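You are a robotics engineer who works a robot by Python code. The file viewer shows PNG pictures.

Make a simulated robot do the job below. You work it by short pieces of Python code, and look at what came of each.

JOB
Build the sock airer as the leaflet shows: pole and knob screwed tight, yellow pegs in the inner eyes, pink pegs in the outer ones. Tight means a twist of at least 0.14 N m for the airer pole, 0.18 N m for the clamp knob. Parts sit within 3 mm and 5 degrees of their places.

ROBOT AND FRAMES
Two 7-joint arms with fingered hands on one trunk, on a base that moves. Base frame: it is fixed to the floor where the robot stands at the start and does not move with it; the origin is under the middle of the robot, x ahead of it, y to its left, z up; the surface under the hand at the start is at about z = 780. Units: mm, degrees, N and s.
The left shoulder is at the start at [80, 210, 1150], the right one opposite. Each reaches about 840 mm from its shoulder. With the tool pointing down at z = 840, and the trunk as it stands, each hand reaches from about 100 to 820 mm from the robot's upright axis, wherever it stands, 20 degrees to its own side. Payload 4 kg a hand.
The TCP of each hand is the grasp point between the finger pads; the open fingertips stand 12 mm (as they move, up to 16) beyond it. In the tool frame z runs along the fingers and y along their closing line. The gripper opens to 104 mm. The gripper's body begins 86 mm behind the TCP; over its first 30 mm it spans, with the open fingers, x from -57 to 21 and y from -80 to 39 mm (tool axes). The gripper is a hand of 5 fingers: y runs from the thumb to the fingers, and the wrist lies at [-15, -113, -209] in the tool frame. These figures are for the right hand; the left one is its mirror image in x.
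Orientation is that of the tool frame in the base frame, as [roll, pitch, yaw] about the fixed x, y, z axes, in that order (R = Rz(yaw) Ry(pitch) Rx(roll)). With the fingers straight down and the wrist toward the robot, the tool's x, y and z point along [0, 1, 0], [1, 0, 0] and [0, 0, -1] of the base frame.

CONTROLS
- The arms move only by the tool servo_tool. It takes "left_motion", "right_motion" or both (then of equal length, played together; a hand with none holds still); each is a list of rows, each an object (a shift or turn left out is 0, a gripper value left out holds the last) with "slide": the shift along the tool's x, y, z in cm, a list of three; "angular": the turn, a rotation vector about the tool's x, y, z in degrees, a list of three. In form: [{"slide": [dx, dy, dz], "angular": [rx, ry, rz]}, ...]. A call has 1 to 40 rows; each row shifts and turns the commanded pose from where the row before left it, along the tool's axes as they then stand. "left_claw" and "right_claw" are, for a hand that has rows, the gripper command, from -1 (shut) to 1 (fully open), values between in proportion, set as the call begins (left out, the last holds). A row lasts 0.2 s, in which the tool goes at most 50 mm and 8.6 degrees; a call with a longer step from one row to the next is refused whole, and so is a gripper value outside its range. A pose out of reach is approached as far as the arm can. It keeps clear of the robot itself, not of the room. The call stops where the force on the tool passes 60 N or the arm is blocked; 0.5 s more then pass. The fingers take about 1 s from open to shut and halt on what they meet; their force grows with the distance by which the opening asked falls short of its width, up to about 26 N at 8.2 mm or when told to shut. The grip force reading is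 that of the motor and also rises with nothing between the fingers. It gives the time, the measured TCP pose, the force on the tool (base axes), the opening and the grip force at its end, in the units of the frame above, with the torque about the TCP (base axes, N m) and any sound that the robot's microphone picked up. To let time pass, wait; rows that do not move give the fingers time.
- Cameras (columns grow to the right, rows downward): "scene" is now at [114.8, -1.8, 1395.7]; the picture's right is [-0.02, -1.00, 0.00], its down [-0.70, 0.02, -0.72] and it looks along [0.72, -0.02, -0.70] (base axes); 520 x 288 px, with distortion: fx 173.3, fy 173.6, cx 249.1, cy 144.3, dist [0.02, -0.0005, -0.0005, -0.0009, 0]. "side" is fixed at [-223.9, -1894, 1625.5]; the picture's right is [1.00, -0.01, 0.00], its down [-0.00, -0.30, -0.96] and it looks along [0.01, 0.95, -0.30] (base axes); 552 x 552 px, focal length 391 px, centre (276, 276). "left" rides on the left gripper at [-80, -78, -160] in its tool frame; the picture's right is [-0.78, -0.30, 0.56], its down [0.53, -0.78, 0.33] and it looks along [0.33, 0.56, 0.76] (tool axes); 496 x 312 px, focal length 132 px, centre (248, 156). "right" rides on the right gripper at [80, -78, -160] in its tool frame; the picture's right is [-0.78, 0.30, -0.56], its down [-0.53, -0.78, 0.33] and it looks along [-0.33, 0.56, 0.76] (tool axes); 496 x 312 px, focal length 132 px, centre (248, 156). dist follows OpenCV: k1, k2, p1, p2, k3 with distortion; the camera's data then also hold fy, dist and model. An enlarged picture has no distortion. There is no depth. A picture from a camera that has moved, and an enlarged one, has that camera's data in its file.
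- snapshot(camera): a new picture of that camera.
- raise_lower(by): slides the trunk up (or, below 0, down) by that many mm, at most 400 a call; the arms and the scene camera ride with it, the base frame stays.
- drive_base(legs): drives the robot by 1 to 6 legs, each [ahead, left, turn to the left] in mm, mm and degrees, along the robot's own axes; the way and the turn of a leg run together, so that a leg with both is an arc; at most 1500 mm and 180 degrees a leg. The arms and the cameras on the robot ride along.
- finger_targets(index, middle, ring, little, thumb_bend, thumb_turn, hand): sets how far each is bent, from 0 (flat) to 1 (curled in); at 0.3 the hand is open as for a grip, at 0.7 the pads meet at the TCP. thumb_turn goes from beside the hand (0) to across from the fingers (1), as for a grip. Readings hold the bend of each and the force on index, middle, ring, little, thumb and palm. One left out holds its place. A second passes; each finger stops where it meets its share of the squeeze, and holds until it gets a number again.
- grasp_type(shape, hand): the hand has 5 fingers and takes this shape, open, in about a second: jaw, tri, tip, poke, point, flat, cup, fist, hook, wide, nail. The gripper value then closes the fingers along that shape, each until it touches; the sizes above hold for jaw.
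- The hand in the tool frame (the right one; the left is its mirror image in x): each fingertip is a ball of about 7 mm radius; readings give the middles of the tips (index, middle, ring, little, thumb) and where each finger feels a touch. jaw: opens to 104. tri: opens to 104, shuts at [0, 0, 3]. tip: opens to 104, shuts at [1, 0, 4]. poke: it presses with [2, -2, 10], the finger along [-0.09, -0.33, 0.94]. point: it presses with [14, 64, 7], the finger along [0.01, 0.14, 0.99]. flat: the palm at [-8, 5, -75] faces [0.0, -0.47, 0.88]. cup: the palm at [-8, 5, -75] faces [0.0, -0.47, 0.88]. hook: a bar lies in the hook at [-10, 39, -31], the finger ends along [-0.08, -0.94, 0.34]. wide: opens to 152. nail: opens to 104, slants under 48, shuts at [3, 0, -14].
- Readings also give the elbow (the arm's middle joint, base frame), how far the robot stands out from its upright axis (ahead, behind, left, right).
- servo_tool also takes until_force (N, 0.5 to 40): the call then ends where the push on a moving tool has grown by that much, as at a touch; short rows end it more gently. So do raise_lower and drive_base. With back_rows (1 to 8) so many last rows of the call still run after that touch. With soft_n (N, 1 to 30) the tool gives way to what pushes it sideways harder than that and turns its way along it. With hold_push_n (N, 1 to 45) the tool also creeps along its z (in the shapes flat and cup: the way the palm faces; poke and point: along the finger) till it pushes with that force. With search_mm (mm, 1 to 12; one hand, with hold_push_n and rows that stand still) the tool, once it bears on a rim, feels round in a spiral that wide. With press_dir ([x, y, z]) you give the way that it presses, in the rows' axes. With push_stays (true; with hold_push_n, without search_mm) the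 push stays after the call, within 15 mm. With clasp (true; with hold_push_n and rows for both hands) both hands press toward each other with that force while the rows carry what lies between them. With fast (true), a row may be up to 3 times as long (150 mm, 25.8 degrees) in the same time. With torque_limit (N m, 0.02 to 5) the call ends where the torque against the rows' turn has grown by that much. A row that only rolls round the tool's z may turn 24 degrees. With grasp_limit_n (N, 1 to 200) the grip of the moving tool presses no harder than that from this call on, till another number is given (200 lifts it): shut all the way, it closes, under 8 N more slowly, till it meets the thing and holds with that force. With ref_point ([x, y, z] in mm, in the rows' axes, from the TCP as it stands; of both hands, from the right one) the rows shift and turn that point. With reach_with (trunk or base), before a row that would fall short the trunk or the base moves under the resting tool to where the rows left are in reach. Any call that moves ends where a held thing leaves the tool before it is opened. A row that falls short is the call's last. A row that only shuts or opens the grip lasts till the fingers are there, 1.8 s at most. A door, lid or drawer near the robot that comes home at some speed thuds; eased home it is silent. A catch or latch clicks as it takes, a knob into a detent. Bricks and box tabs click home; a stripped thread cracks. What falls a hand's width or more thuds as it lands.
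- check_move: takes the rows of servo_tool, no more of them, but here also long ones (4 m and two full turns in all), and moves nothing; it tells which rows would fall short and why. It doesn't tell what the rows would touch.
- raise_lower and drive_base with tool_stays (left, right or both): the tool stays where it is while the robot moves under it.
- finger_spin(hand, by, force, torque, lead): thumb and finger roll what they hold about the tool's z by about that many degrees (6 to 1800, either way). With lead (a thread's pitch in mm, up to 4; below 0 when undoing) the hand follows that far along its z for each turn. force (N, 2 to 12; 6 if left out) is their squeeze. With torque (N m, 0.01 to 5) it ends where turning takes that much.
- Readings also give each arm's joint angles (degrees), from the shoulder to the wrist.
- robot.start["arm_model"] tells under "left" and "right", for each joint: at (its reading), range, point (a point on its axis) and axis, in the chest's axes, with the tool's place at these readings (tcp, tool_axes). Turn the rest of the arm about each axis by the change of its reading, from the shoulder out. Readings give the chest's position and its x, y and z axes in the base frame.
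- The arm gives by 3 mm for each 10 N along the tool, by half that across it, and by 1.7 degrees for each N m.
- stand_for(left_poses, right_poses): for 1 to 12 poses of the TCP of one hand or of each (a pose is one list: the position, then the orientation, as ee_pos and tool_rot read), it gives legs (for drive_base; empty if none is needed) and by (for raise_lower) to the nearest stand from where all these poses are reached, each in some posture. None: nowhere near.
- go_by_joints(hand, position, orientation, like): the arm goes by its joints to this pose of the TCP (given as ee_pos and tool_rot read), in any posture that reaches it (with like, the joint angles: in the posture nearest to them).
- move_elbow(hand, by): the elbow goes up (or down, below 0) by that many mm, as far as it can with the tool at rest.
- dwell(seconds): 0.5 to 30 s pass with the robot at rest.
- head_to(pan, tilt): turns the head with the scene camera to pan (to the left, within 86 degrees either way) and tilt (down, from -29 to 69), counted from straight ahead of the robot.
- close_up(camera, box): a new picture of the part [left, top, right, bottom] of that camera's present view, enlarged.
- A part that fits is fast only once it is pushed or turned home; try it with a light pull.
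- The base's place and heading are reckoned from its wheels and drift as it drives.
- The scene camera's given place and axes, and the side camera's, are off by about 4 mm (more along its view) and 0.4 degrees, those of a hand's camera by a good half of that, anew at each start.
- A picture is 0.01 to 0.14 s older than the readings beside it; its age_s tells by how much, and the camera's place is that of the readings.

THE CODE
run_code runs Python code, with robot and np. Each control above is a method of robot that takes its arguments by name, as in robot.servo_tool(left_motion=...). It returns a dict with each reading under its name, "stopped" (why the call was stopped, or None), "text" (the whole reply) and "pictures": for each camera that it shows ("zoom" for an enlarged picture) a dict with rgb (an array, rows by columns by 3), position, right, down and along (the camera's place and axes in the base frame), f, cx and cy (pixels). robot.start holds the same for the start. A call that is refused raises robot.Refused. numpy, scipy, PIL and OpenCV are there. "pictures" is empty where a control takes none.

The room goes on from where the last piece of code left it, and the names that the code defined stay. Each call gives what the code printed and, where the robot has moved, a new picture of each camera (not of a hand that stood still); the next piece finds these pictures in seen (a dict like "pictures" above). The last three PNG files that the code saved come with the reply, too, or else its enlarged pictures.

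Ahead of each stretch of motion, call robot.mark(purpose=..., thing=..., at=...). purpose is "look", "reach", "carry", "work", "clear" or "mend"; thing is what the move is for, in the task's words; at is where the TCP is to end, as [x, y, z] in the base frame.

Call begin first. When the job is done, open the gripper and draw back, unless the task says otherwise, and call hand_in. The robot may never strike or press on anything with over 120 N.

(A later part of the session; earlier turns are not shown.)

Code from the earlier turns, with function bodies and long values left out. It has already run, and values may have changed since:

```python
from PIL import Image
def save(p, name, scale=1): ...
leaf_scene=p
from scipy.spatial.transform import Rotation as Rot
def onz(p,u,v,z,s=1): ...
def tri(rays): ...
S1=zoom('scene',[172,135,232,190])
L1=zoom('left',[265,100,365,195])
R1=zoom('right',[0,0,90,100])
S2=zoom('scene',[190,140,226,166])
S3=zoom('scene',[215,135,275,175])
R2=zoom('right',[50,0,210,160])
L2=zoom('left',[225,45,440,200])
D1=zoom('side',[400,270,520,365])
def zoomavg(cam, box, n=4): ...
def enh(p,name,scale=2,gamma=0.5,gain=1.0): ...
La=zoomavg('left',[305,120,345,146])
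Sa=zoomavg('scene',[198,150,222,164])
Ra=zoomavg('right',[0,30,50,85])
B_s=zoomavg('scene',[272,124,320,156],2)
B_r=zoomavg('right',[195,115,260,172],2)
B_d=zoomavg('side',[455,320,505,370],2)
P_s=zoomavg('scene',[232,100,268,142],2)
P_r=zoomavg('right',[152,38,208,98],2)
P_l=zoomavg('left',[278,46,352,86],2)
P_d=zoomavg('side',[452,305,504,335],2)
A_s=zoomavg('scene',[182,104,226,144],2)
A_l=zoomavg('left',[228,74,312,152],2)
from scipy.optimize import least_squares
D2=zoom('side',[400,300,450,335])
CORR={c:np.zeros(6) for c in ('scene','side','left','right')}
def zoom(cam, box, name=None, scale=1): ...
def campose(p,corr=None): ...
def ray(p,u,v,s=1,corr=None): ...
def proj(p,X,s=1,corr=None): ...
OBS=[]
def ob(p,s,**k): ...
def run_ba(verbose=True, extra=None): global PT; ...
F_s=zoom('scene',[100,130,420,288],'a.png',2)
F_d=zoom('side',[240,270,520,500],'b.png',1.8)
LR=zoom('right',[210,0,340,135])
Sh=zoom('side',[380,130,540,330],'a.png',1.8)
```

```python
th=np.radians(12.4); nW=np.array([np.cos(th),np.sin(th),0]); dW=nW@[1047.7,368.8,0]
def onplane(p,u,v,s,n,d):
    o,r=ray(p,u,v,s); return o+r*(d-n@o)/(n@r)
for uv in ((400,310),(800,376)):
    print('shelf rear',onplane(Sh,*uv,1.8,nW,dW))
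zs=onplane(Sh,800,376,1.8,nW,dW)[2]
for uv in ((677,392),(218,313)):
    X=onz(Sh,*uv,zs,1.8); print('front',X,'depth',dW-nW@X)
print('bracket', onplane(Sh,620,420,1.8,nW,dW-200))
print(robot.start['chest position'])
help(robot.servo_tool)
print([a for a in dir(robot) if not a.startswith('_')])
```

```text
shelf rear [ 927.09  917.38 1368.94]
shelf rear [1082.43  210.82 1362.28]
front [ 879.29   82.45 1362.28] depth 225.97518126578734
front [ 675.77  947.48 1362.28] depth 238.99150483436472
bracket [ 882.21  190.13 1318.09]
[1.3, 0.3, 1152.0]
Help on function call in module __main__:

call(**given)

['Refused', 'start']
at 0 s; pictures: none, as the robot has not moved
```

```python
from scipy.spatial.transform import Slerp
from scipy.ndimage import gaussian_filter1d
from PIL import ImageDraw
ST=dict(robot.start)
def upd(r):
    for k,v in r.items():
        if k not in('pictures',): ST[k]=v
    return r
def pose(h): return np.array(ST[h+'_ee_pos'],float), Rot.from_euler('xyz',ST[h+'_tool_rot'],degrees=True).as_matrix()
def eul(R): return Rot.from_matrix(R).as_euler('xyz',degrees=True).tolist()
def Rz(a): return Rot.from_euler('z',a,degrees=True).as_matrix()
def Rx(a): return Rot.from_euler('x',a,degrees=True).as_matrix()
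def Ry(a): return Rot.from_euler('y',a,degrees=True).as_matrix()
R0=np.array([[0,1,0],[1,0,0],[0,0,-1.]]).T
def Rd(yaw=0,pitch=0,roll=0):
    # fingers down, wrist toward the robot, turned by yaw; pitch>0 tips the fingers forward; roll about the closing line (tool y)
    return Rz(yaw)@R0@Rx(-pitch)@Ry(roll)
def dense(wps,smooth=25):
    P=[];Q=[]
    for (a,Ra),(b,Rb) in zip(wps[:-1],wps[1:]):
        a=np.array(a,float);b=np.array(b,float)
        w=Rot.from_matrix(Ra.T@Rb).as_rotvec(); L=max(np.linalg.norm(b-a),np.degrees(np.linalg.norm(w))*5.5)
        n=max(int(np.ceil(L*2)),1); t=np.arange(n)/n
        P.append(a+np.outer(t,b-a)); Q.append((Rot.from_matrix(Ra)*Rot.from_rotvec(np.outer(t,w))).as_quat())
    P.append([wps[-1][0]]); Q.append([Rot.from_matrix(wps[-1][1]).as_quat()])
    P=np.concatenate(P).astype(float);Q=np.concatenate(Q)
    for i in range(1,len(Q)):
        if Q[i]@Q[i-1]<0: Q[i]=-Q[i]
    if smooth and len(wps)>2:
        k=min(int(smooth*2*4),len(P)-1)
        def sm(A):
            E=np.concatenate([2*A[0]-A[k:0:-1],A,2*A[-1]-A[-2:-k-2:-1]])
            return gaussian_filter1d(E,max(k/4,0.5),axis=0,truncate=3.9)[k:-k]
        P=sm(P);Q=sm(Q)
    return P,Rot.from_quat(Q)
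def plan(wps,v=45,smooth=20,n=None,ease=True):
    P,Q=dense(wps,smooth)
    ds=np.maximum(np.linalg.norm(np.diff(P,axis=0),axis=1),np.degrees((Q[:-1].inv()*Q[1:]).magnitude())*5.9)
    s=np.concatenate([[0],np.cumsum(ds)])+1e-9*np.arange(len(P)); L=s[-1]
    def prof(n):
        w=np.ones(n)
        if ease and n>=4: w[0]=w[-1]=0.45; 
        if ease and n>=7: w[0]=w[-1]=0.35; w[1]=w[-2]=0.75
        return w/w.sum()
    if n is None:
        n=1
        while prof(n).max()*L>v: n+=1
    t=np.clip(np.concatenate([[0],np.cumsum(prof(n))])*L,0,L)
    pp=np.stack([np.interp(t,s,P[:,i]) for i in range(3)],1); qq=Slerp(s,Q)(t).as_matrix()
    return list(zip(pp,qq))
def torows(ps):
    return [{'slide':(Ra.T@(b-a)/10).tolist(),'angular':Rot.from_matrix(Ra.T@Rb).as_rotvec(degrees=True).tolist()} for (a,Ra),(b,Rb) in zip(ps[:-1],ps[1:])]
def brief(h,r=None):
    r=r or ST
    print(h,'t',r.get('t'),'pos',r[h+'_ee_pos'],'rot',r[h+'_tool_rot'],'F',r[h+'_contact_force'],'T',r[h+'_wrist_torque'],'open',r[h+'_opening'],'grip',r[h+'_grasp_force'],'ff',r[h+'_finger forces'],'q',r[h+'_joint angles'],'elbow',r[h+'_elbow'],'stopped',r.get('stopped'))
def check(h,wps,**k):
    ps=plan([pose(h)]+wps,**k); r=robot.check_move(**{h+'_motion':torows(ps)}); print(len(ps)-1,'rows',r['text']); return r
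AM=robot.start['arm_model']
def fk(h,q,chest=None):
    m=AM[h]; R=np.eye(3); t=np.zeros(3); pts=[]; axs=[]
    for i in range(7):
        a=np.array(m['axis'][i]); a/=np.linalg.norm(a); p=np.array(m['point'][i])
        pts.append(R@p+t); axs.append(R@a)
        Ri=Rot.from_rotvec(a*np.radians(q[i]-m['at'][i])).as_matrix()
        t=R@(p-Ri@p)+t; R=R@Ri
    cp,cR=chest if chest is not None else (np.array(ST['chest position']),np.array(ST['chest axes']).T)
    return cR@(R@np.array(m['tcp'])+t)+cp, cR@R@np.array(m['tool_axes']).T, np.array(pts)@cR.T+cp, np.array(axs)@cR.T
def ik(h,p,R,q0,chest=None,it=150,center=0.0):
    q=np.array(q0,float); lim=np.array(AM[h]['range'])
    for k in range(it):
        pp,RR,pts,axs=fk(h,q,chest)
        e=np.concatenate([p-pp,200*Rot.from_matrix(R@RR.T).as_rotvec()])
        if np.linalg.norm(e)<0.3 and (not center or k>25): break
        J=np.concatenate([np.cross(axs,pp-pts).T,200*axs.T])
        W=np.ones(7)
        for _ in range(2):
            Jw=J*W; Ji=Jw.T@np.linalg.inv(Jw@Jw.T+200*np.eye(6)); dq=np.degrees(Ji@e)*W
            W=np.where(((q>=lim[:,1]-.1)&(dq>0))|((q<=lim[:,0]+.1)&(dq<0)),0,W)
        if center and k<=20:
            x=(q-lim.mean(1))/(np.diff(lim).ravel()/2); g=-center*x**5
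            dq+=(np.eye(7)-np.linalg.pinv(J)@J)@g
        dq*=min(1,12/max(np.abs(dq).max(),1e-9)); q=np.clip(q+dq,lim[:,0],lim[:,1])
    return q,np.linalg.norm(e),pts
TY=10.25; TU=Rz(TY)[:,0]; TV=Rz(TY)[:,1]; TO=np.array([PT['tFR'][0],PT['tFR'][1],0])
def T(u,v,z): return TO+u*TU+v*TV+np.array([0,0,z])
def toT(X): X=np.array(X,float); return np.array([(X-TO)@TU,(X-TO)@TV,X[2]])
for n in ('rFR','rFL','rBR','rBL','i1','o1','i6','o6','pole0','washer','stud'): print(n,toT(PT[n]))
Rflat=Rd(TY,28)
print(Rflat@[0,0.88,0.47])
tgt=T(-140,235,790)
print(tgt)
check('left',[(tgt+[0,0,120],Rflat),(tgt,Rflat)])
print(ik('left',tgt,Rflat,ST['left_joint angles']))
```

```text
rFR [ 11.84 159.64 863.01]
rFL [ 11.03 350.45 864.44]
rBR [145.11 159.39 862.83]
rBL [145.7  351.12 861.46]
i1 [209.87 256.   822.98]
o1 [209.74 186.07 822.99]
i6 [469.7  255.83 822.99]
o6 [469.66 185.88 822.97]
pole0 [189.15  32.87 816.76]
washer [131.73 115.32 799.85]
stud [ 144.61 -201.05  833.08]
[ 0.98  0.18 -0.  ]
[402.42 120.79 790.  ]
10 rows every row is in reach
left fingertips at the last pose, as now bent (base frame): [[455.0, 124.0, 813.0], [453.0, 141.0, 813.0], [449.0, 157.0, 817.0], [435.0, 170.0, 832.0], [352.0, 111.0, 759.0]]
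(array([ 28.75, -36.74, -40.61, 116.22, -58.5 , -27.54,  39.85]), np.float64(0.11612187983020633), array([[  79.6 ,  210.21, 1220.46],
       [  79.6 ,  210.2 , 1150.46],
       [  32.42,  184.31, 1078.38],
       [ -94.72,  129.45,  919.11],
       [   2.36,  125.27,  932.41],
       [ 204.55,  100.36,  921.55],
       [ 266.93,  111.61,  891.95]]))
at 0 s; pictures: scene, side
```

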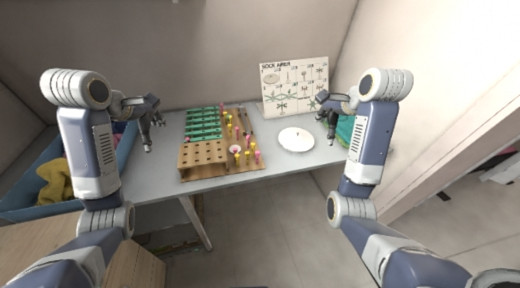

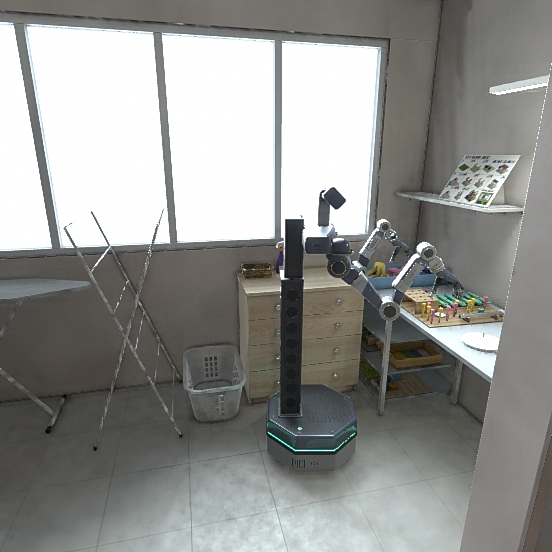

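```python
PEG={}
for n,a,b in (('Y1',(275,388),(676,271)),('Y2',(403,432),(744,203)),('P1',(500,484),(845,138)),('P2',(320,339),(604,247)),('Y3',(533,406),(711,121)),('P3',(561,340),(601,107)),('P4',(545,235),(457,129)),('Y4',(514,177),(393,148)),('Y5',(589,148),(343,108)),('Y6',(579,98),(292,118)),('P5',(618,48),(233,101))):
    PEG[n]=tri([ray(R2,*a,2),ray(L2,*b,2)])[0]
PEG['P6']=tri([ray(A_s,280,497,2),ray(L2,236,384,2)])[0]
for n in PEG: print(n,PEG[n],toT(PEG[n]))
def full(cam):
    p=dict(robot.snapshot(camera=cam)['pictures'][cam]); p['cam']=cam; return p
def projraw(p,X):
    o,R=campose(p); Y=(np.atleast_2d(np.array(X,float))-o)@R; x=Y[:,0]/Y[:,2]; y=Y[:,1]/Y[:,2]
    if p.get('dist') is not None:
        k1,k2,p1,p2,k3=p['dist']; r2=x*x+y*y; g=1+k1*r2+k2*r2*r2
        x,y=x*g+2*p1*x*y+p2*(r2+2*x*x),y*g+p1*(r2+2*y*y)+2*p2*x*y
    return np.stack([p['cx']+p['f']*x,p['cy']+p.get('fy',p['f'])*y],1)
def look(cam,X,rad,name=None,scale=2,n=1,fp=None):
    # enlarged picture round the point(s) X with a margin of rad mm
    fp=fp or full(cam); X=np.atleast_2d(np.array(X,float))
    off=np.array([[1,0,0],[-1,0,0],[0,1,0],[0,-1,0],[0,0,1],[0,0,-1]])*rad
    uv=projraw(fp,(X[:,None]+off).reshape(-1,3)); H,W=fp['rgb'].shape[:2]
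    lo=np.clip(uv.min(0),0,[W-8,H-8]); hi=np.clip(uv.max(0),lo+8,[W,H])
    p=zoomavg(cam,[lo[0],lo[1],hi[0],hi[1]],n)
    if name: save(p,name,scale)
    return p
FP={c:full(c) for c in CORR}
PEGV={}
for n in PEG:
    PEGV[n]={c:look(c,[PEG[n],PEG[n]-[0,0,78]],16,fp=FP[c],n=2) for c in CORR}
KNV={c:look(c,[934.6,94,803],30,fp=FP[c],n=2) for c in CORR}
WAV={c:look(c,PT['washer'],40,fp=FP[c],n=2) for c in CORR}
def sheet(ps,name,cols=2,w=520,h=312):
    rows=(len(ps)+cols-1)//cols; S=Image.new('RGB',(cols*w,rows*h))
    for i,p in enumerate(ps):
        im=p if isinstance(p,Image.Image) else Image.fromarray(np.asarray(p['rgb']).astype(np.uint8))
        k=min(w/im.width,h/im.height); S.paste(im.resize((int(im.width*k),int(im.height*k)),Image.LANCZOS),((i%cols)*w,(i//cols)*h))
    S.save(name)
save(PEGV['P1']['scene'],'a.png',2); save(PEGV['P3']['side'],'b.png',1.5); sheet(list(KNV.values()),'c.png')
```

```text
Y1 [590.12  34.46 870.23] [ 29.34 116.65 870.23]
Y2 [602.83  -6.05 869.4 ] [ 34.63  74.52 869.4 ]
P1 [604.67 -48.93 869.23] [ 28.82  32.   869.23]
P2 [622.94  44.48 869.41] [ 63.41 120.67 869.41]
Y3 [653.13 -30.38 870.23] [ 79.8   41.63 870.23]
P3 [702.56 -11.43 870.22] [131.82  51.49 870.22]
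P4 [761.82  40.28 869.56] [199.34  91.82 869.56]
Y4 [783.91  74.48 871.34] [227.16 121.55 871.34]
Y5 [855.    75.82 869.92] [297.35 110.21 869.92]
Y6 [889.16 106.44 870.35] [336.42 134.27 870.35]
P5 [969.65 131.43 870.21] [420.07 144.53 870.21]
P6 [685.41 255.79 874.35] [162.49 317.49 874.35]
at 0 s; pictures: a.png, b.png, c.png
```

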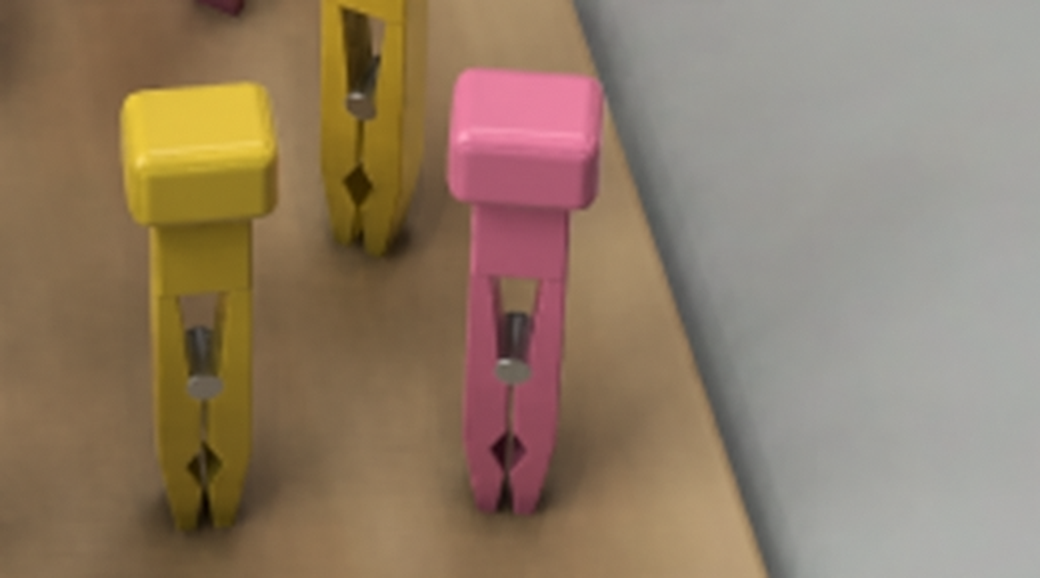

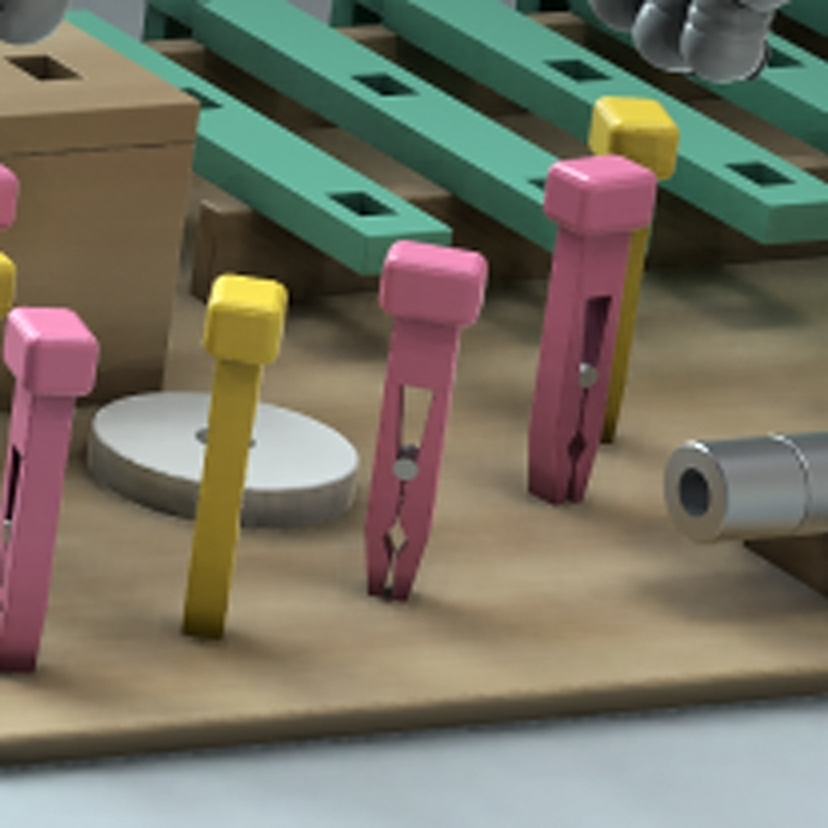

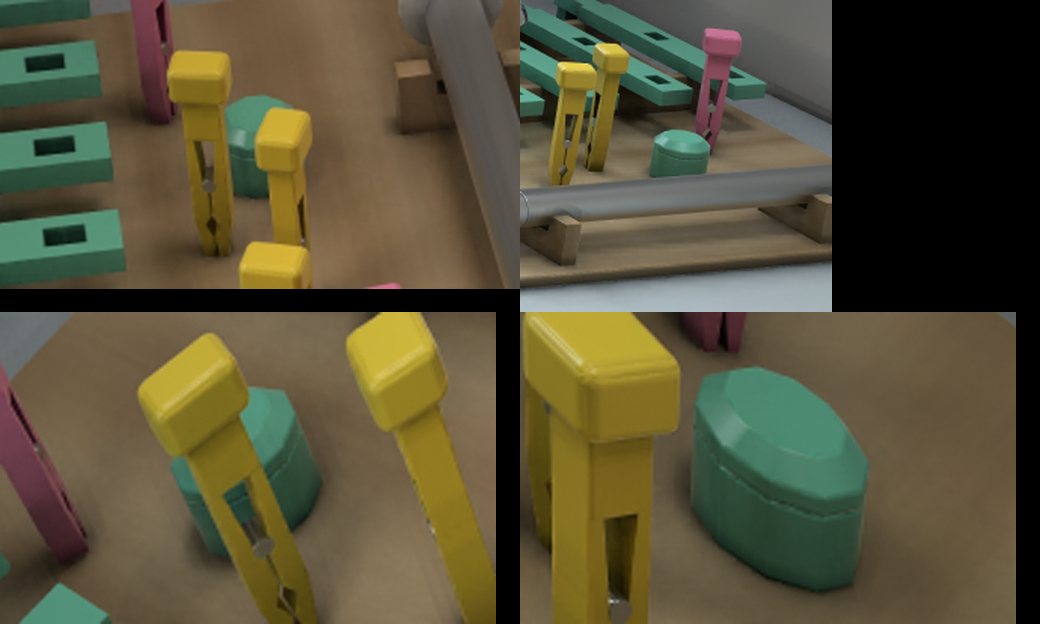

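```python
from scipy.spatial import ConvexHull
from scipy.ndimage import map_coordinates, gaussian_filter
def score(p,kind):
    key='sc_'+kind
    if key not in p:
        a=gaussian_filter(np.asarray(p['rgb'],float),(0.7,0.7,0)); R,G,B=a[...,0],a[...,1],a[...,2]
        if kind=='Y': s=((G-B)/(G+B+10)-0.22)/0.40
        elif kind=='P': s=((R-G)/(R+G+10)+(B-G)/(B+G+10))/0.42
        elif kind=='G': s=((G-R)/(G+R+10))/0.28
        else: s=a.mean(2)/255
        p[key]=s
    return p[key]
def inpoly(poly,pts,m=0.0):
    e=np.roll(poly,-1,0)-poly; n=np.stack([e[:,1],-e[:,0]],1); n/=np.linalg.norm(n,axis=1,keepdims=True)+1e-12
    return (((pts[:,None]-poly[None])*n[None]).sum(2)<m).all(1)
def sil_samples(p,clouds,step=3):
    uvs=[proj(p,c) for c in clouds]; hs=[ConvexHull(u).vertices for u in uvs]; out=[]
    for k,(u,h) in enumerate(zip(uvs,hs)):
        acc=0
        for i,j in zip(h,np.roll(h,-1)):
            L=np.linalg.norm(u[j]-u[i]); 
            if L<1e-6: continue
            e=(u[j]-u[i])/L; n=np.array([e[1],-e[0]])
            while acc<L:
                out.append((k,i,j,acc/L,*(u[i]+e*acc),*n)); acc+=step
            acc-=L
    out=np.array(out); keep=np.ones(len(out),bool)
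    for k,(u,h) in enumerate(zip(uvs,hs)):
        keep&=~(inpoly(u[h],out[:,4:6]+1.0*out[:,6:8],1.0)&(out[:,0]!=k))
    H,W=p['rgb'].shape[:2]
    keep&=(out[:,4]>4)&(out[:,4]<W-4)&(out[:,5]>4)&(out[:,5]<H-4)
    return out[keep]
def find_edges(p,kind,pts,nrm,rng,sign=1):
    ts=np.arange(-rng-3,rng+3.01,0.5); q=pts[:,None]+ts[None,:,None]*nrm[:,None]
    samp=lambda im: map_coordinates(im,[q[...,1]-0.5,q[...,0]-0.5],order=1,mode='nearest')
    a=p.get('sm')
    if a is None: a=p['sm']=gaussian_filter(np.asarray(p['rgb'],float),(0.6,0.6,0))
    col=np.stack([samp(a[...,c]) for c in range(3)],-1); g=np.linalg.norm(np.gradient(col,axis=1),axis=2)
    if kind in 'YPG':
        s=samp(score(p,kind)); d=sign*(np.roll(s,6,1)-np.roll(s,-6,1)); ok=(d>0.4)&((np.roll(s,6*sign,1)>0.55)&(np.roll(s,-6*sign,1)<0.5))
        w=g*ok
    else: w=g*(g>1.0)
    w=w*np.exp(-0.5*(ts/(rng*0.9))**2); w[:,:6]=0; w[:,-6:]=0
    k=w.argmax(1); good=w.max(1)>0; i=np.arange(len(k)); k=np.clip(k,3,len(ts)-4)
    win=np.stack([g[i,k+j] for j in range(-3,4)],1); win=np.clip(win-0.5*win.max(1,keepdims=True),0,None)
    t=ts[k]+0.5*(win@np.arange(-3,4))/(win.sum(1)+1e-9)
    return pts+t[:,None]*nrm,good
def silfit(views,model,x0,kind,sig=None,rngs=(12,8,5,3,3),occ=None,verbose=False,step=3):
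    x=np.array(x0,float); x0=x.copy(); sig=np.array(sig if sig is not None else np.full(len(x),1e3),float)
    for rng in rngs:
        data=[]
        for p in views:
            cl=model(x,p) if model.__code__.co_argcount>1 else model(x)
            S=sil_samples(p,cl,step)
            if occ is not None and len(S):
                for c in occ(p):
                    u=proj(p,c); S=S[~inpoly(u[ConvexHull(u).vertices],S[:,4:6],3)]
            if len(S)==0: continue
            e,good=find_edges(p,kind,S[:,4:6],S[:,6:8],rng); S=S[good]; e=e[good]
            off=np.cumsum([0]+[len(c) for c in cl])[S[:,0].astype(int)]
            data.append((p,off+S[:,1].astype(int),off+S[:,2].astype(int),S[:,3:4],S[:,6:8],e))
        def f(x):
            r=[(x-x0)/sig]
            for p,i,j,t,n,e in data:
                u=proj(p,np.concatenate(model(x,p) if model.__code__.co_argcount>1 else model(x))); r.append((((u[i]*(1-t)+u[j]*t)-e)*n).sum(1)*p.get('w',1)/1.5)
            return np.concatenate(r)
        s=least_squares(f,x,loss='cauchy',f_scale=max(0.7,rng/5)); x=s.x
    r=f(x)[len(x):]*1.5; sd=np.sqrt(np.diag(np.linalg.pinv(s.jac.T@s.jac)))
    info={'n':[len(d[1]) for d in data],'med':float(np.median(np.abs(r))) if len(r) else None,'sd':sd}
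    return x,info
def draw(p,clouds=(),lines=(),pts=(),scale=2,col=(0,255,255),gamma=1):
    im=Image.fromarray((255*(np.asarray(p['rgb'],float)/255)**gamma).astype(np.uint8)); im=im.resize((int(im.width*scale),int(im.height*scale)),Image.LANCZOS); d=ImageDraw.Draw(im)
    for c in clouds:
        u=proj(p,c,scale)-0.5; u=u[ConvexHull(u).vertices]; d.line([tuple(a) for a in np.vstack([u,u[:1]])],fill=col)
    for l in lines:
        u=proj(p,np.array(l),scale)-0.5; d.line([tuple(a) for a in u],fill=(255,0,0))
    for X in pts:
        u=proj(p,X,scale)-0.5; d.line([u[0]-5,u[1],u[0]+5,u[1]],fill=(255,0,0)); d.line([u[0],u[1]-5,u[0],u[1]+5],fill=(255,0,0))
    return im
_s=[(np.cos(a)*np.cos(b),np.sin(a)*np.cos(b),np.sin(b)) for a in np.radians([0,30,60,90]) for b in np.radians([0,30,60])]+[(0,0,1)]
_s=np.array(_s); _sg=np.array([[i,j,k] for i in(-1,1) for j in(-1,1) for k in(-1,1)])
def rbox(a,b,c,r): return ((np.array([a,b,c])/2-r+r*_s)[None]*_sg[:,None]).reshape(-1,3)
def box(a,b,z0,z1): return np.array([[i*a/2,j*b/2,z] for i in(-1,1) for j in(-1,1) for z in(z0,z1)])
def pegshape(d):
    a,b,h,r,w,t,L,wt,lt=d   # origin at the top of the head, x the long way
    return [rbox(a,b,h,r)+[0,0,-h/2], np.vstack([box(w,t,-h,-L+lt),box(wt,t,-L,-L+1e-3)])]
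def place(cl,p,R): return [c@R.T+p for c in cl]
PD=np.array([20,15,14,2.5,14,8.5,80,8,14])
PF={}
for n in PEG:
    vs=[PEGV[n][c] for c in ('scene','left','right','side')]
    best=None
    for y0 in (0,45,90,135):
        x,info=silfit(vs,lambda x: place(pegshape(PD),x[:3],Rz(x[3])),[*PEG[n][:2],870,y0],n[0],sig=[3,3,1,40],rngs=(12,7,4))
        q=sum(info['n'])/(0.5+info['med'])
        if best is None or q>best[0]: best=(q,x,info)
    PF[n]=best[1]; print(n,best[1],best[2])
```

```text
Y1 [589.62  34.89 868.78  43.15] {'n': [169, 189, 134, 163], 'med': 1.1345564225811342, 'sd': array([0.03, 0.04, 0.08, 0.37])}
Y2 [601.76  -6.3  869.48  90.22] {'n': [184, 138, 173, 104], 'med': 1.2530556384727436, 'sd': array([0.05, 0.05, 0.09, 0.46])}
P1 [603.98 -49.15 869.17  83.04] {'n': [184, 255, 241, 183], 'med': 1.3416377826569887, 'sd': array([0.03, 0.03, 0.06, 0.35])}
P2 [622.95  45.04 869.04  95.82] {'n': [133, 189, 233, 68], 'med': 1.2924441543712366, 'sd': array([0.05, 0.04, 0.07, 0.48])}
Y3 [653.17 -31.5  868.9   63.4 ] {'n': [126, 156, 158, 142], 'med': 1.0346232125747545, 'sd': array([0.05, 0.05, 0.07, 0.39])}
P3 [702.6  -11.5  869.07 150.42] {'n': [178, 193, 200, 188], 'med': 1.1412731073540956, 'sd': array([0.05, 0.04, 0.07, 0.38])}
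P4 [762.93  40.7  868.89  16.97] {'n': [167, 216, 190, 191], 'med': 1.0028448922917268, 'sd': array([0.06, 0.04, 0.06, 0.36])}
Y4 [786.4   75.2  868.97  72.38] {'n': [104, 209, 171, 73], 'med': 0.9608345747729841, 'sd': array([0.06, 0.04, 0.09, 0.45])}
Y5 [855.02  76.72 869.3  -13.54] {'n': [102, 213, 167, 79], 'med': 0.7066159727696075, 'sd': array([0.06, 0.03, 0.09, 0.33])}
Y6 [892.23 106.41 868.88  76.22] {'n': [123, 216, 137, 108], 'med': 1.0490619496663645, 'sd': array([0.07, 0.06, 0.1 , 0.61])}
P5 [974.08 133.18 868.73 162.01] {'n': [145, 213, 196, 160], 'med': 0.9570107832155046, 'sd': array([0.11, 0.04, 0.09, 0.41])}
P6 [690.63 258.49 868.83  33.83] {'n': [79, 135, 0, 57], 'med': 0.5613456004112937, 'sd': array([0.13, 0.06, 0.15, 0.36])}
at 0 s; pictures: none, as the robot has not moved
```

```python
for rep in range(2):
    ds=[]
    for n in ('P1','P3','P4','Y1','Y3','Y2','P5'):
        vs=[PEGV[n][c] for c in ('scene','left','right','side')]
        x,info=silfit(vs,lambda x: place(pegshape(x[4:]),x[:3],Rz(x[3])),[*PF[n],*PD],n[0],sig=[3,3,3,20]+[2]*9,rngs=(6,4,3)); ds.append(x[4:]); 
        if rep: print(n,x,info['med'])
    PD=np.median(ds,0)
    for n in PEG:
        vs=[PEGV[n][c] for c in ('scene','left','right','side')]
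        PF[n],info=silfit(vs,lambda x: place(pegshape(PD),x[:3],Rz(x[3])),PF[n],n[0],sig=[3,3,1,40],rngs=(5,3,3))
print(PD)
for n in PF: print(n,PF[n],toT(PF[n][:3]))
pc=lambda n: place(pegshape(PD),PF[n][:3],Rz(PF[n][3]))
sheet([draw(PEGV[n]['left'],pc(n),scale=1) for n in PF],'a.png',3,400,250)
sheet([draw(PEGV[n]['scene'],pc(n),scale=1) for n in PF],'b.png',3,400,250)
```

```text
P1 [603.69 -49.2  869.42  83.47  19.92  14.78  13.7    2.74  13.07   8.03  79.58   7.64  16.07] 0.33221284556097497
P3 [702.48 -11.52 869.26 150.26  20.1   14.96  13.76   2.95  12.58   8.3   79.82   7.73  15.26] 0.3078237848751037
P4 [762.71  40.5  869.26  15.6   20.05  15.    14.08   3.08  13.24   7.92  79.85   8.33  16.87] 0.40843225837252695
Y1 [589.13  34.68 869.43  42.18  19.62  14.58  13.93   2.64  12.9    7.94  79.78   7.47  15.91] 0.5054015406643537
Y3 [652.9  -31.66 869.25  63.28  19.73  14.76  13.62   2.67  13.02   8.02  79.73   7.24  14.94] 0.31508665072242464
Y2 [601.96  -6.33 869.3   95.33  19.73  14.6   13.54   2.59  12.74   7.96  79.69   7.68  15.5 ] 0.43095005015721466
P5 [973.86 133.17 868.88 159.59  19.63  14.9   13.88   2.79  12.84   8.2   79.71   7.59  17.33] 0.6469707257690526
[19.73 14.78 13.76  2.74 12.9   8.02 79.73  7.64 15.91]
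Y1 [589.13  34.67 869.39  42.2 ] [ 28.41 117.03 869.39]
Y2 [601.91  -6.34 869.38  94.96] [ 33.68  74.4  869.38]
P1 [603.67 -49.2  869.49  83.32] [ 27.79  31.92 869.49]
P2 [622.68  45.06 869.41  96.35] [ 63.26 121.29 869.41]
Y3 [652.88 -31.67 869.33  63.43] [ 79.33  40.41 869.33]
P3 [702.48 -11.54 869.24 150.58] [131.72  51.4  869.24]
P4 [762.71  40.51 869.12  15.6 ] [200.25  91.89 869.12]
Y4 [786.24  75.36 869.09  78.52] [229.6  122.   869.09]
Y5 [855.63  76.55 868.95 -12.45] [298.1  110.82 868.95]
Y6 [892.1  106.73 868.84  83.84] [339.36 134.04 868.84]
P5 [973.85 133.17 868.85 159.02] [424.51 145.51 868.85]
P6 [690.66 258.53 868.99  35.89] [168.15 319.25 868.99]
at 0 s; pictures: a.png, b.png
```

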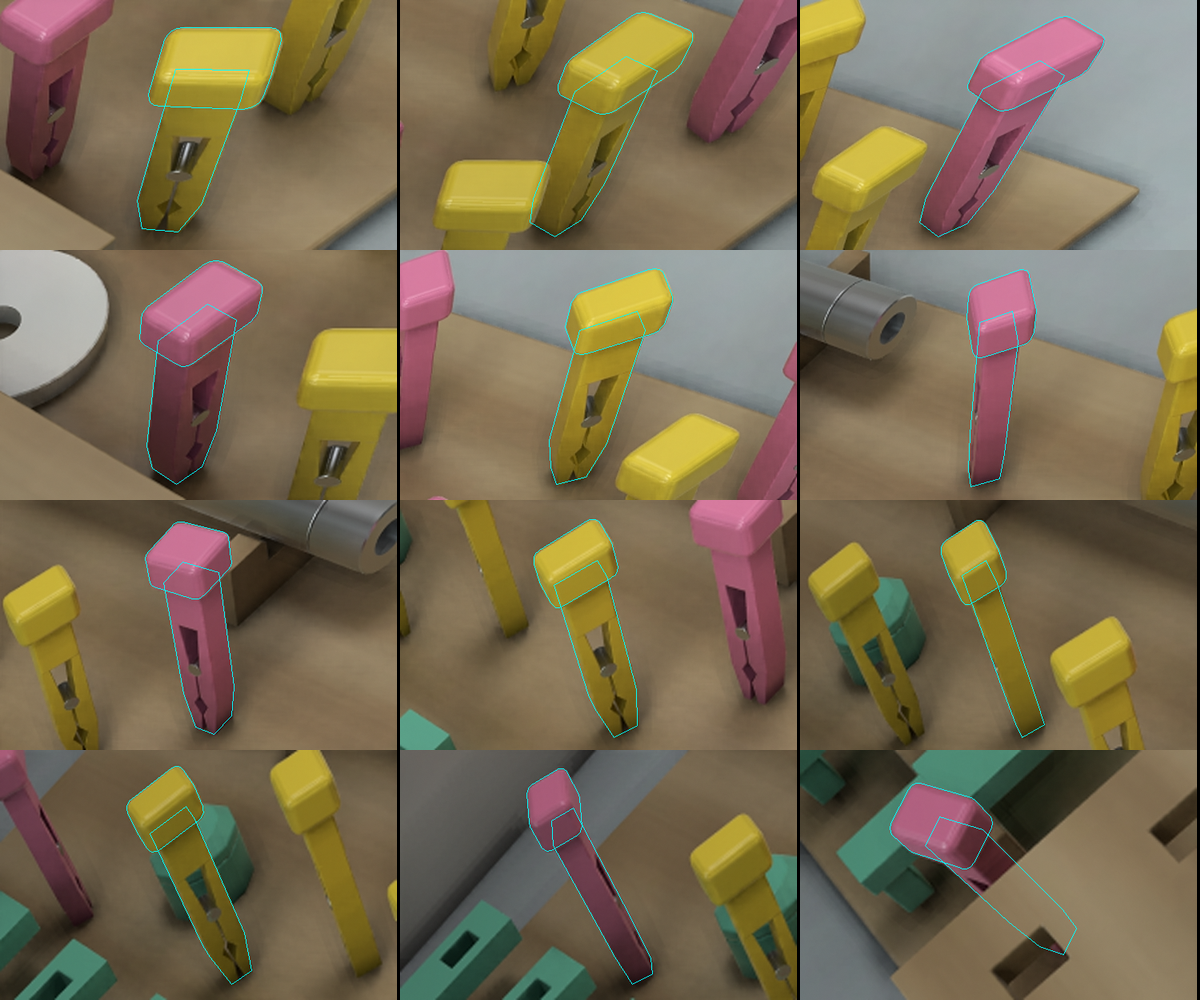

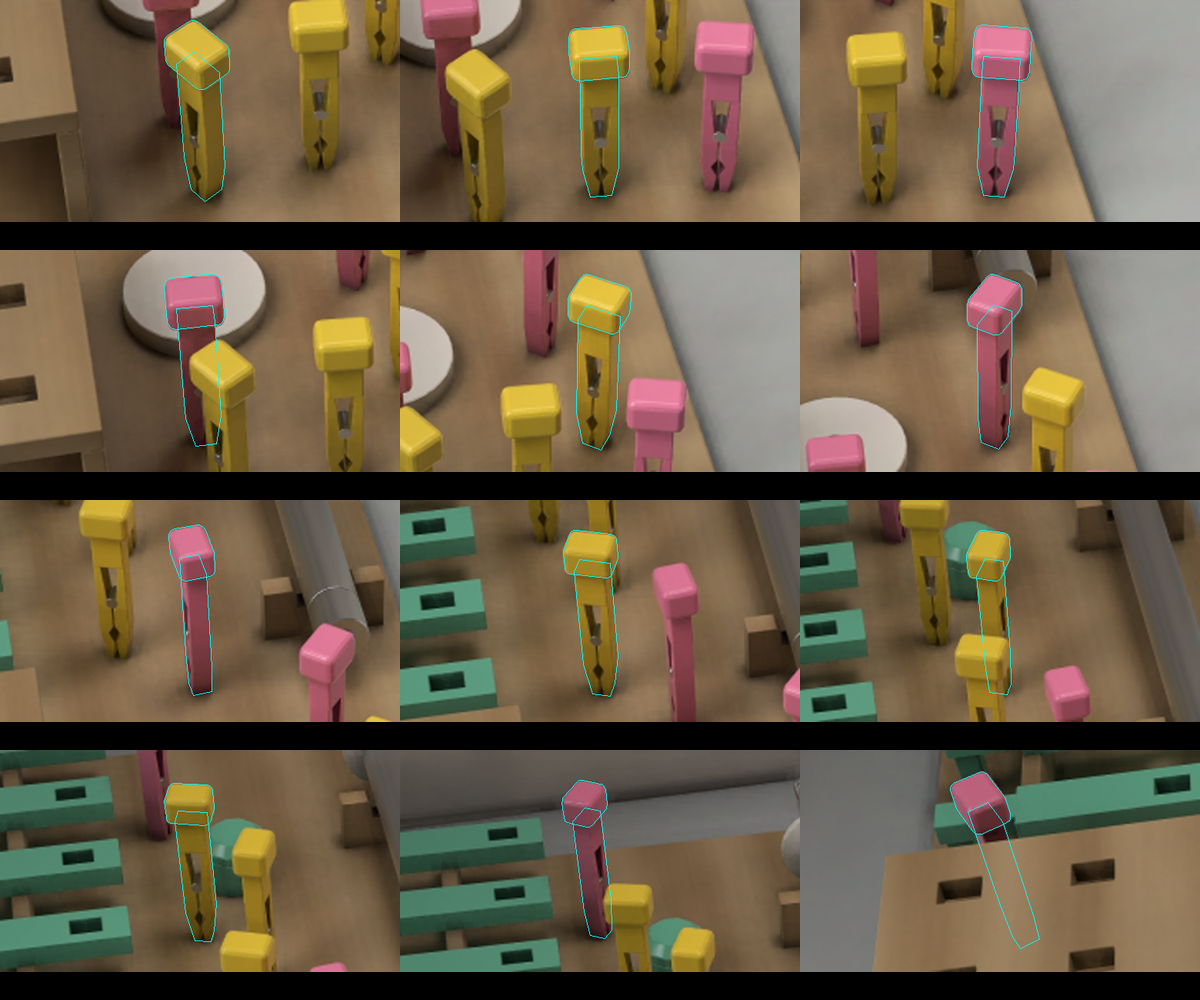

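```python
Al=look('left',[T(262,345,810),T(262,300,810)],25,'a.png',2,n=3,fp=FP['left'])
As=look('scene',[T(314,345,810),T(314,300,810)],25,'b.png',2,n=3,fp=FP['scene'])
Ar=look('right',[T(210,186,823)],25,'c.png',2,n=3,fp=FP['right'])
```

```text
at 0 s; pictures: a.png, b.png, c.png
```

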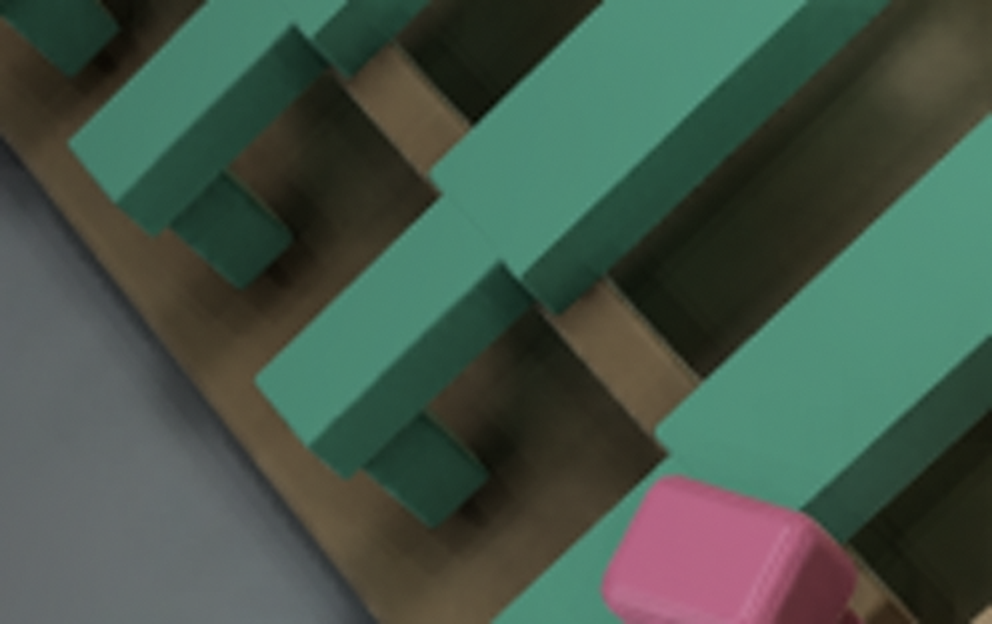

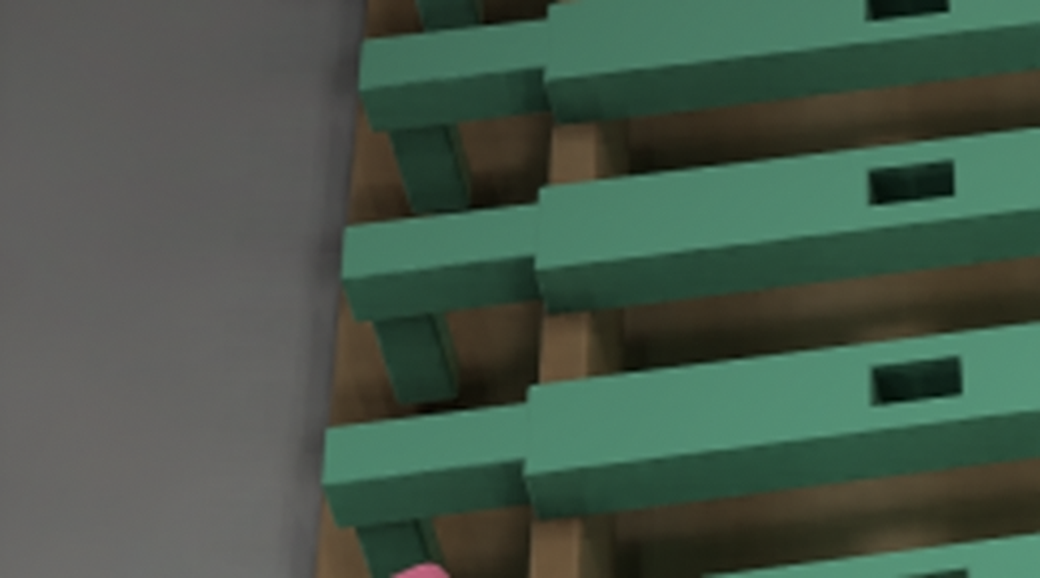

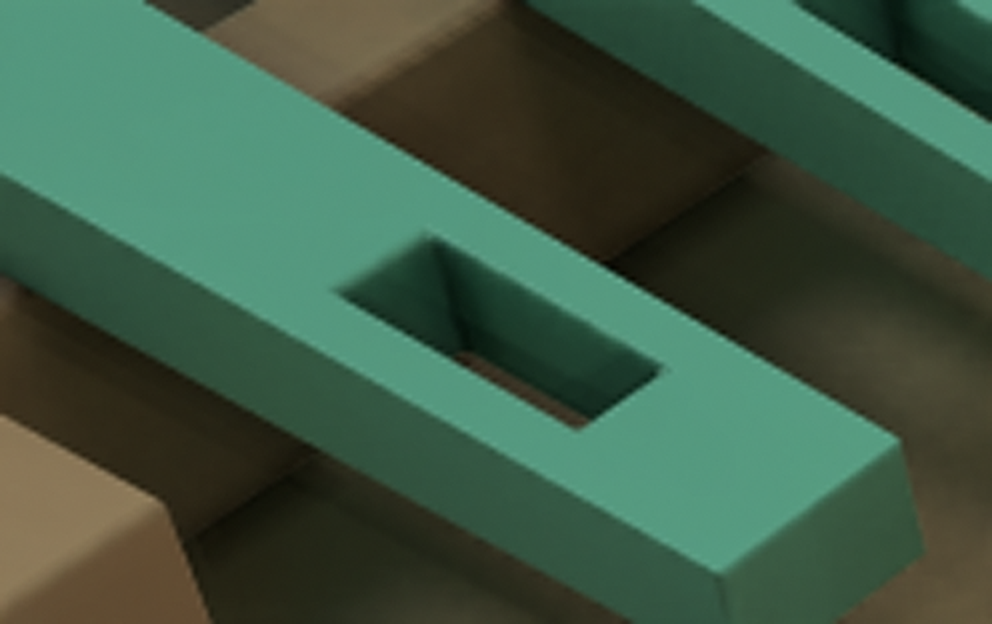

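```python
zt=823.0
for uv in ((333,291),(429,232),(665,368),(581,432),(900,438),(723,574)): print('eye/end',toT(onz(Ar,*uv,zt,2)))
for uv in ((254,380),(309,446),(502,260),(441,193),(430,178),(523,276)): print('root',toT(onz(Al,*uv,zt,2)))
def onu(p,u,v,s,U): return toT(onplane(p,u,v,s,TU,U+TO@TU))
print('bottom of bar',onu(Ar,923,552,2,220.8),onu(Al,346,480,2,254.8))
print('tenon2',[onu(Al,*uv,2,257.3) for uv in ((368,465),(432,526),(488,476),(426,412))])
print('tenon3',[onu(As,*uv,2,309.3) for uv in ((372,322),(400,404),(447,399),(432,314))])
def cyl(r,z0,z1,n=48,r1=None,ph=0):
    a=np.arange(n)*2*np.pi/n+ph; c=np.stack([np.cos(a),np.sin(a),0*a],1)
    return np.vstack([c*r+[0,0,z0],c*(r if r1 is None else r1)+[0,0,z1]])
def knobshape(d): return [np.vstack([cyl(d[0],0,d[1],12),cyl(d[2],d[3],d[3]+1e-3,12)])]
occ=lambda p: pc('Y6')+pc('Y5') if p['cam'] in('scene','left') else []
x,info=silfit(list(KNV.values()),lambda x: place(knobshape(x[3:]),[x[0],x[1],789.3],Rz(x[2])),[934.6,94,0,17,20,11,27],'G',sig=[3,3,20,3,3,3,3],occ=occ); KN=x; print('knob',x,info)
ims=[draw(p,place(knobshape(x[3:]),[x[0],x[1],789.3],Rz(x[2])),scale=1) for p in KNV.values()]
x,info=silfit(list(WAV.values()),lambda x: place([cyl(x[2],789.3,x[3])],[x[0],x[1],0],np.eye(3)),[691,51.4,29,799],'E',sig=[3,3,3,3],rngs=(10,6,4,3)); WA=x; print('washer',x,info)
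ims+=[draw(p,place([cyl(x[2],789.3,x[3]),cyl(6,x[3],x[3]+.01)],[x[0],x[1],0],np.eye(3)),scale=1) for p in WAV.values()]
sheet(ims[:4],'a.png'); sheet(ims[4:],'b.png')
```

```text
eye/end [204.78 193.23 823.  ]
eye/end [214.87 193.1  823.  ]
eye/end [214.79 178.87 823.  ]
eye/end [204.68 178.6  823.  ]
eye/end [220.83 167.34 823.  ]
eye/end [199.09 167.06 823.  ]
root [267.69 347.88 823.  ]
root [253.96 347.63 823.  ]
root [254.05 316.94 823.  ]
root [268.38 317.12 823.  ]
root [271.35 316.93 823.  ]
root [250.02 316.36 823.  ]
bottom of bar [220.8  167.62 812.84] [254.8  347.93 813.26]
tenon2 [array([257.3 , 345.21, 809.67]), array([257.3 , 345.67, 793.39]), array([257.3 , 336.6 , 792.99]), array([257.3 , 335.94, 809.37])]
tenon3 [array([309.3 , 346.09, 811.11]), array([309.3 , 345.89, 793.27]), array([309.3 , 338.28, 793.08]), array([309.3 , 336.42, 811.24])]
knob [936.83  93.58  -0.66  15.34  22.54  11.19  26.8 ] {'n': [32, 81, 98, 201], 'med': 0.7255444525787382, 'sd': array([0.07, 0.05, 1.03, 0.04, 0.2 , 0.39, 0.26])}
washer [691.01  51.14  27.7  799.2 ] {'n': [171, 136, 239, 296], 'med': 0.5484232301706471, 'sd': array([0.03, 0.03, 0.03, 0.07])}
at 0 s; pictures: a.png, b.png
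```

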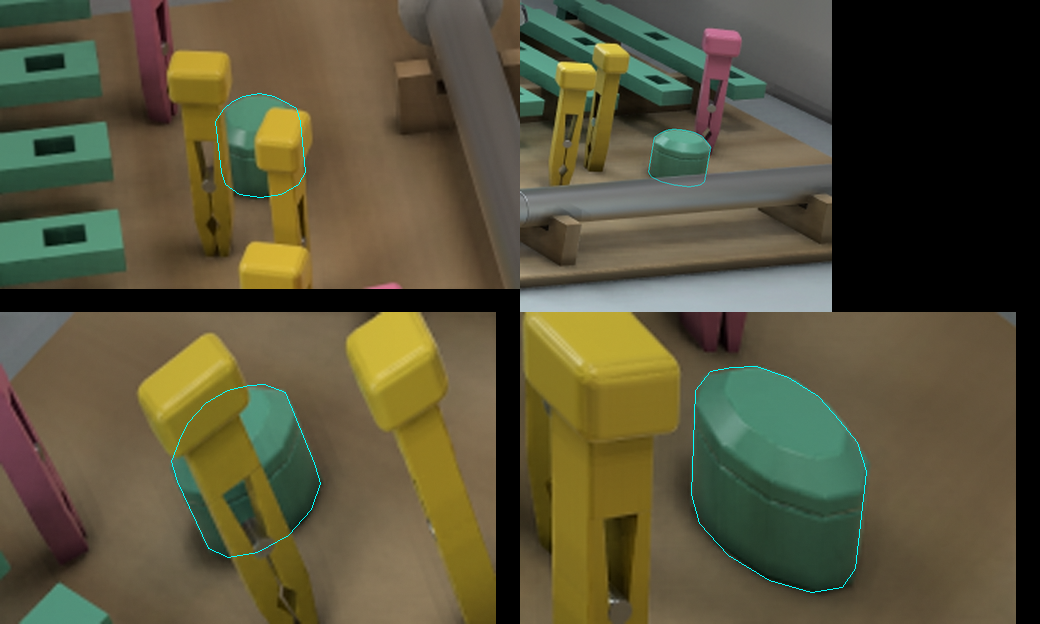

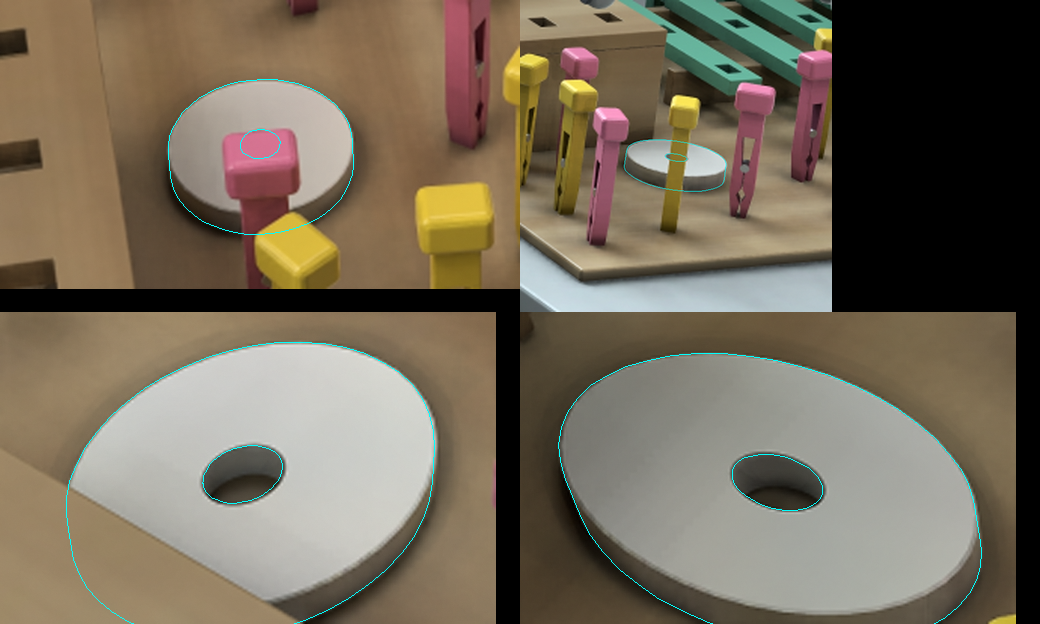

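```python
def move(h,wps,claw=None,v=45,smooth=20,n=None,ease=True,quiet=False,start=None,extra=(),**kw):
    ps=plan([start or pose(h)]+list(wps),v=v,smooth=smooth,n=n,ease=ease); rows=torows(ps)+list(extra)
    a={h+'_motion':rows}
    if claw is not None: a[h+'_claw']=claw
    r=upd(robot.servo_tool(**a,**kw))
    if not quiet:
        p,R=pose(h); print(len(rows),'rows; err',p-wps[-1][0],Rot.from_matrix(R@wps[-1][1].T).as_rotvec(degrees=True)); brief(h)
    return r
tgt=T(-110,240,835)
robot.mark(purpose='reach',thing='hub (under the peg rack)',at=tgt.tolist())
r=move('left',[(T(-90,275,950),Rd(6,16)),(tgt,Rflat)])
print(r['text'])
FP['left']=full('left')
U1=look('left',[T(12,160,789),T(12,351,789),T(12,351,863),T(12,160,863)],10,'a.png',2,n=3,fp=FP['left'])
```

```text
8 rows; err [-0.46  0.15 -2.7 ] [0.3  0.05 0.05]
left t 2.8 pos [430.6, 131.2, 832.3] rot [152.0, -0.3, 100.3] F [-0.7, 0.1, -0.5] T [-0.01, 0.01, -0.04] open 104.0 grip 0.1 ff [0.0, 0.0, 0.0, 0.1, 0.0, 0.0] q [19.6, -23.2, -40.0, 120.8, -48.6, -44.6, 36.2] elbow [-49.2, 177.1, 879.3] stopped None
t: 2.8
left_ee_pos: [430.6, 131.2, 832.3]
left_tool_rot: [152.0, -0.3, 100.3]
left_contact_force: [-0.7, 0.1, -0.5]
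left_wrist_torque: [-0.01, 0.01, -0.04]
left_opening: 104.0
left_grasp_force: 0.1
left_shape: jaw
left_bend: [0.3, 0.3, 0.3, 0.3, 0.3, 0.97]
left_finger forces: [0.0, 0.0, 0.0, 0.1, 0.0, 0.0]
left_fingertips: [[-6.2, 57.6, 3.2], [10.9, 59.3, 4.5], [28.1, 60.0, -0.2], [42.7, 56.9, -19.3], [1.2, -59.2, 1.7]]
left_joint angles: [19.6, -23.2, -40.0, 120.8, -48.6, -44.6, 36.2]
left_elbow: [-49.2, 177.1, 879.3]
right_ee_pos: [554.1, -260.0, 1021.3]
right_tool_rot: [-179.9, -0.1, 90.0]
right_contact_force: [0.0, 0.6, 0.0]
right_wrist_torque: [-0.01, 0.0, 0.0]
right_opening: 103.9
right_grasp_force: 0.0
right_shape: jaw
right_bend: [0.3, 0.3, 0.3, 0.3, 0.3, 0.97]
right_finger forces: [0.0, 0.1, 0.1, 0.0, 0.1, 0.0]
right_fingertips: [[5.7, 58.0, 2.6], [-10.7, 59.5, 4.1], [-28.6, 58.5, -0.4], [-42.7, 57.1, -18.9], [-0.5, -59.5, 1.5]]
right_joint angles: [12.4, 54.6, -2.7, 95.3, 9.0, -113.0, -3.8]
right_elbow: [307.8, -258.1, 962.0]
left joints allow a turn about the tool's z of: [130.0, -140.0]
trunk travel left (down, up): [-525.0, 315.0]
robot x, y, heading: [-3.4, 2.0, 0.1]
stands out: [630.0, 270.0, 292.0, 323.0]
chest position: [2.1, 0.4, 1151.7]
chest axes: [[1.0, 0.0, -0.0009], [0.0, 1.0, 0.0002], [0.0009, -0.0002, 1.0]]
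head pan, tilt: [-1.3, 44.2]
at 3 s; pictures: scene, left, side, a.png
```

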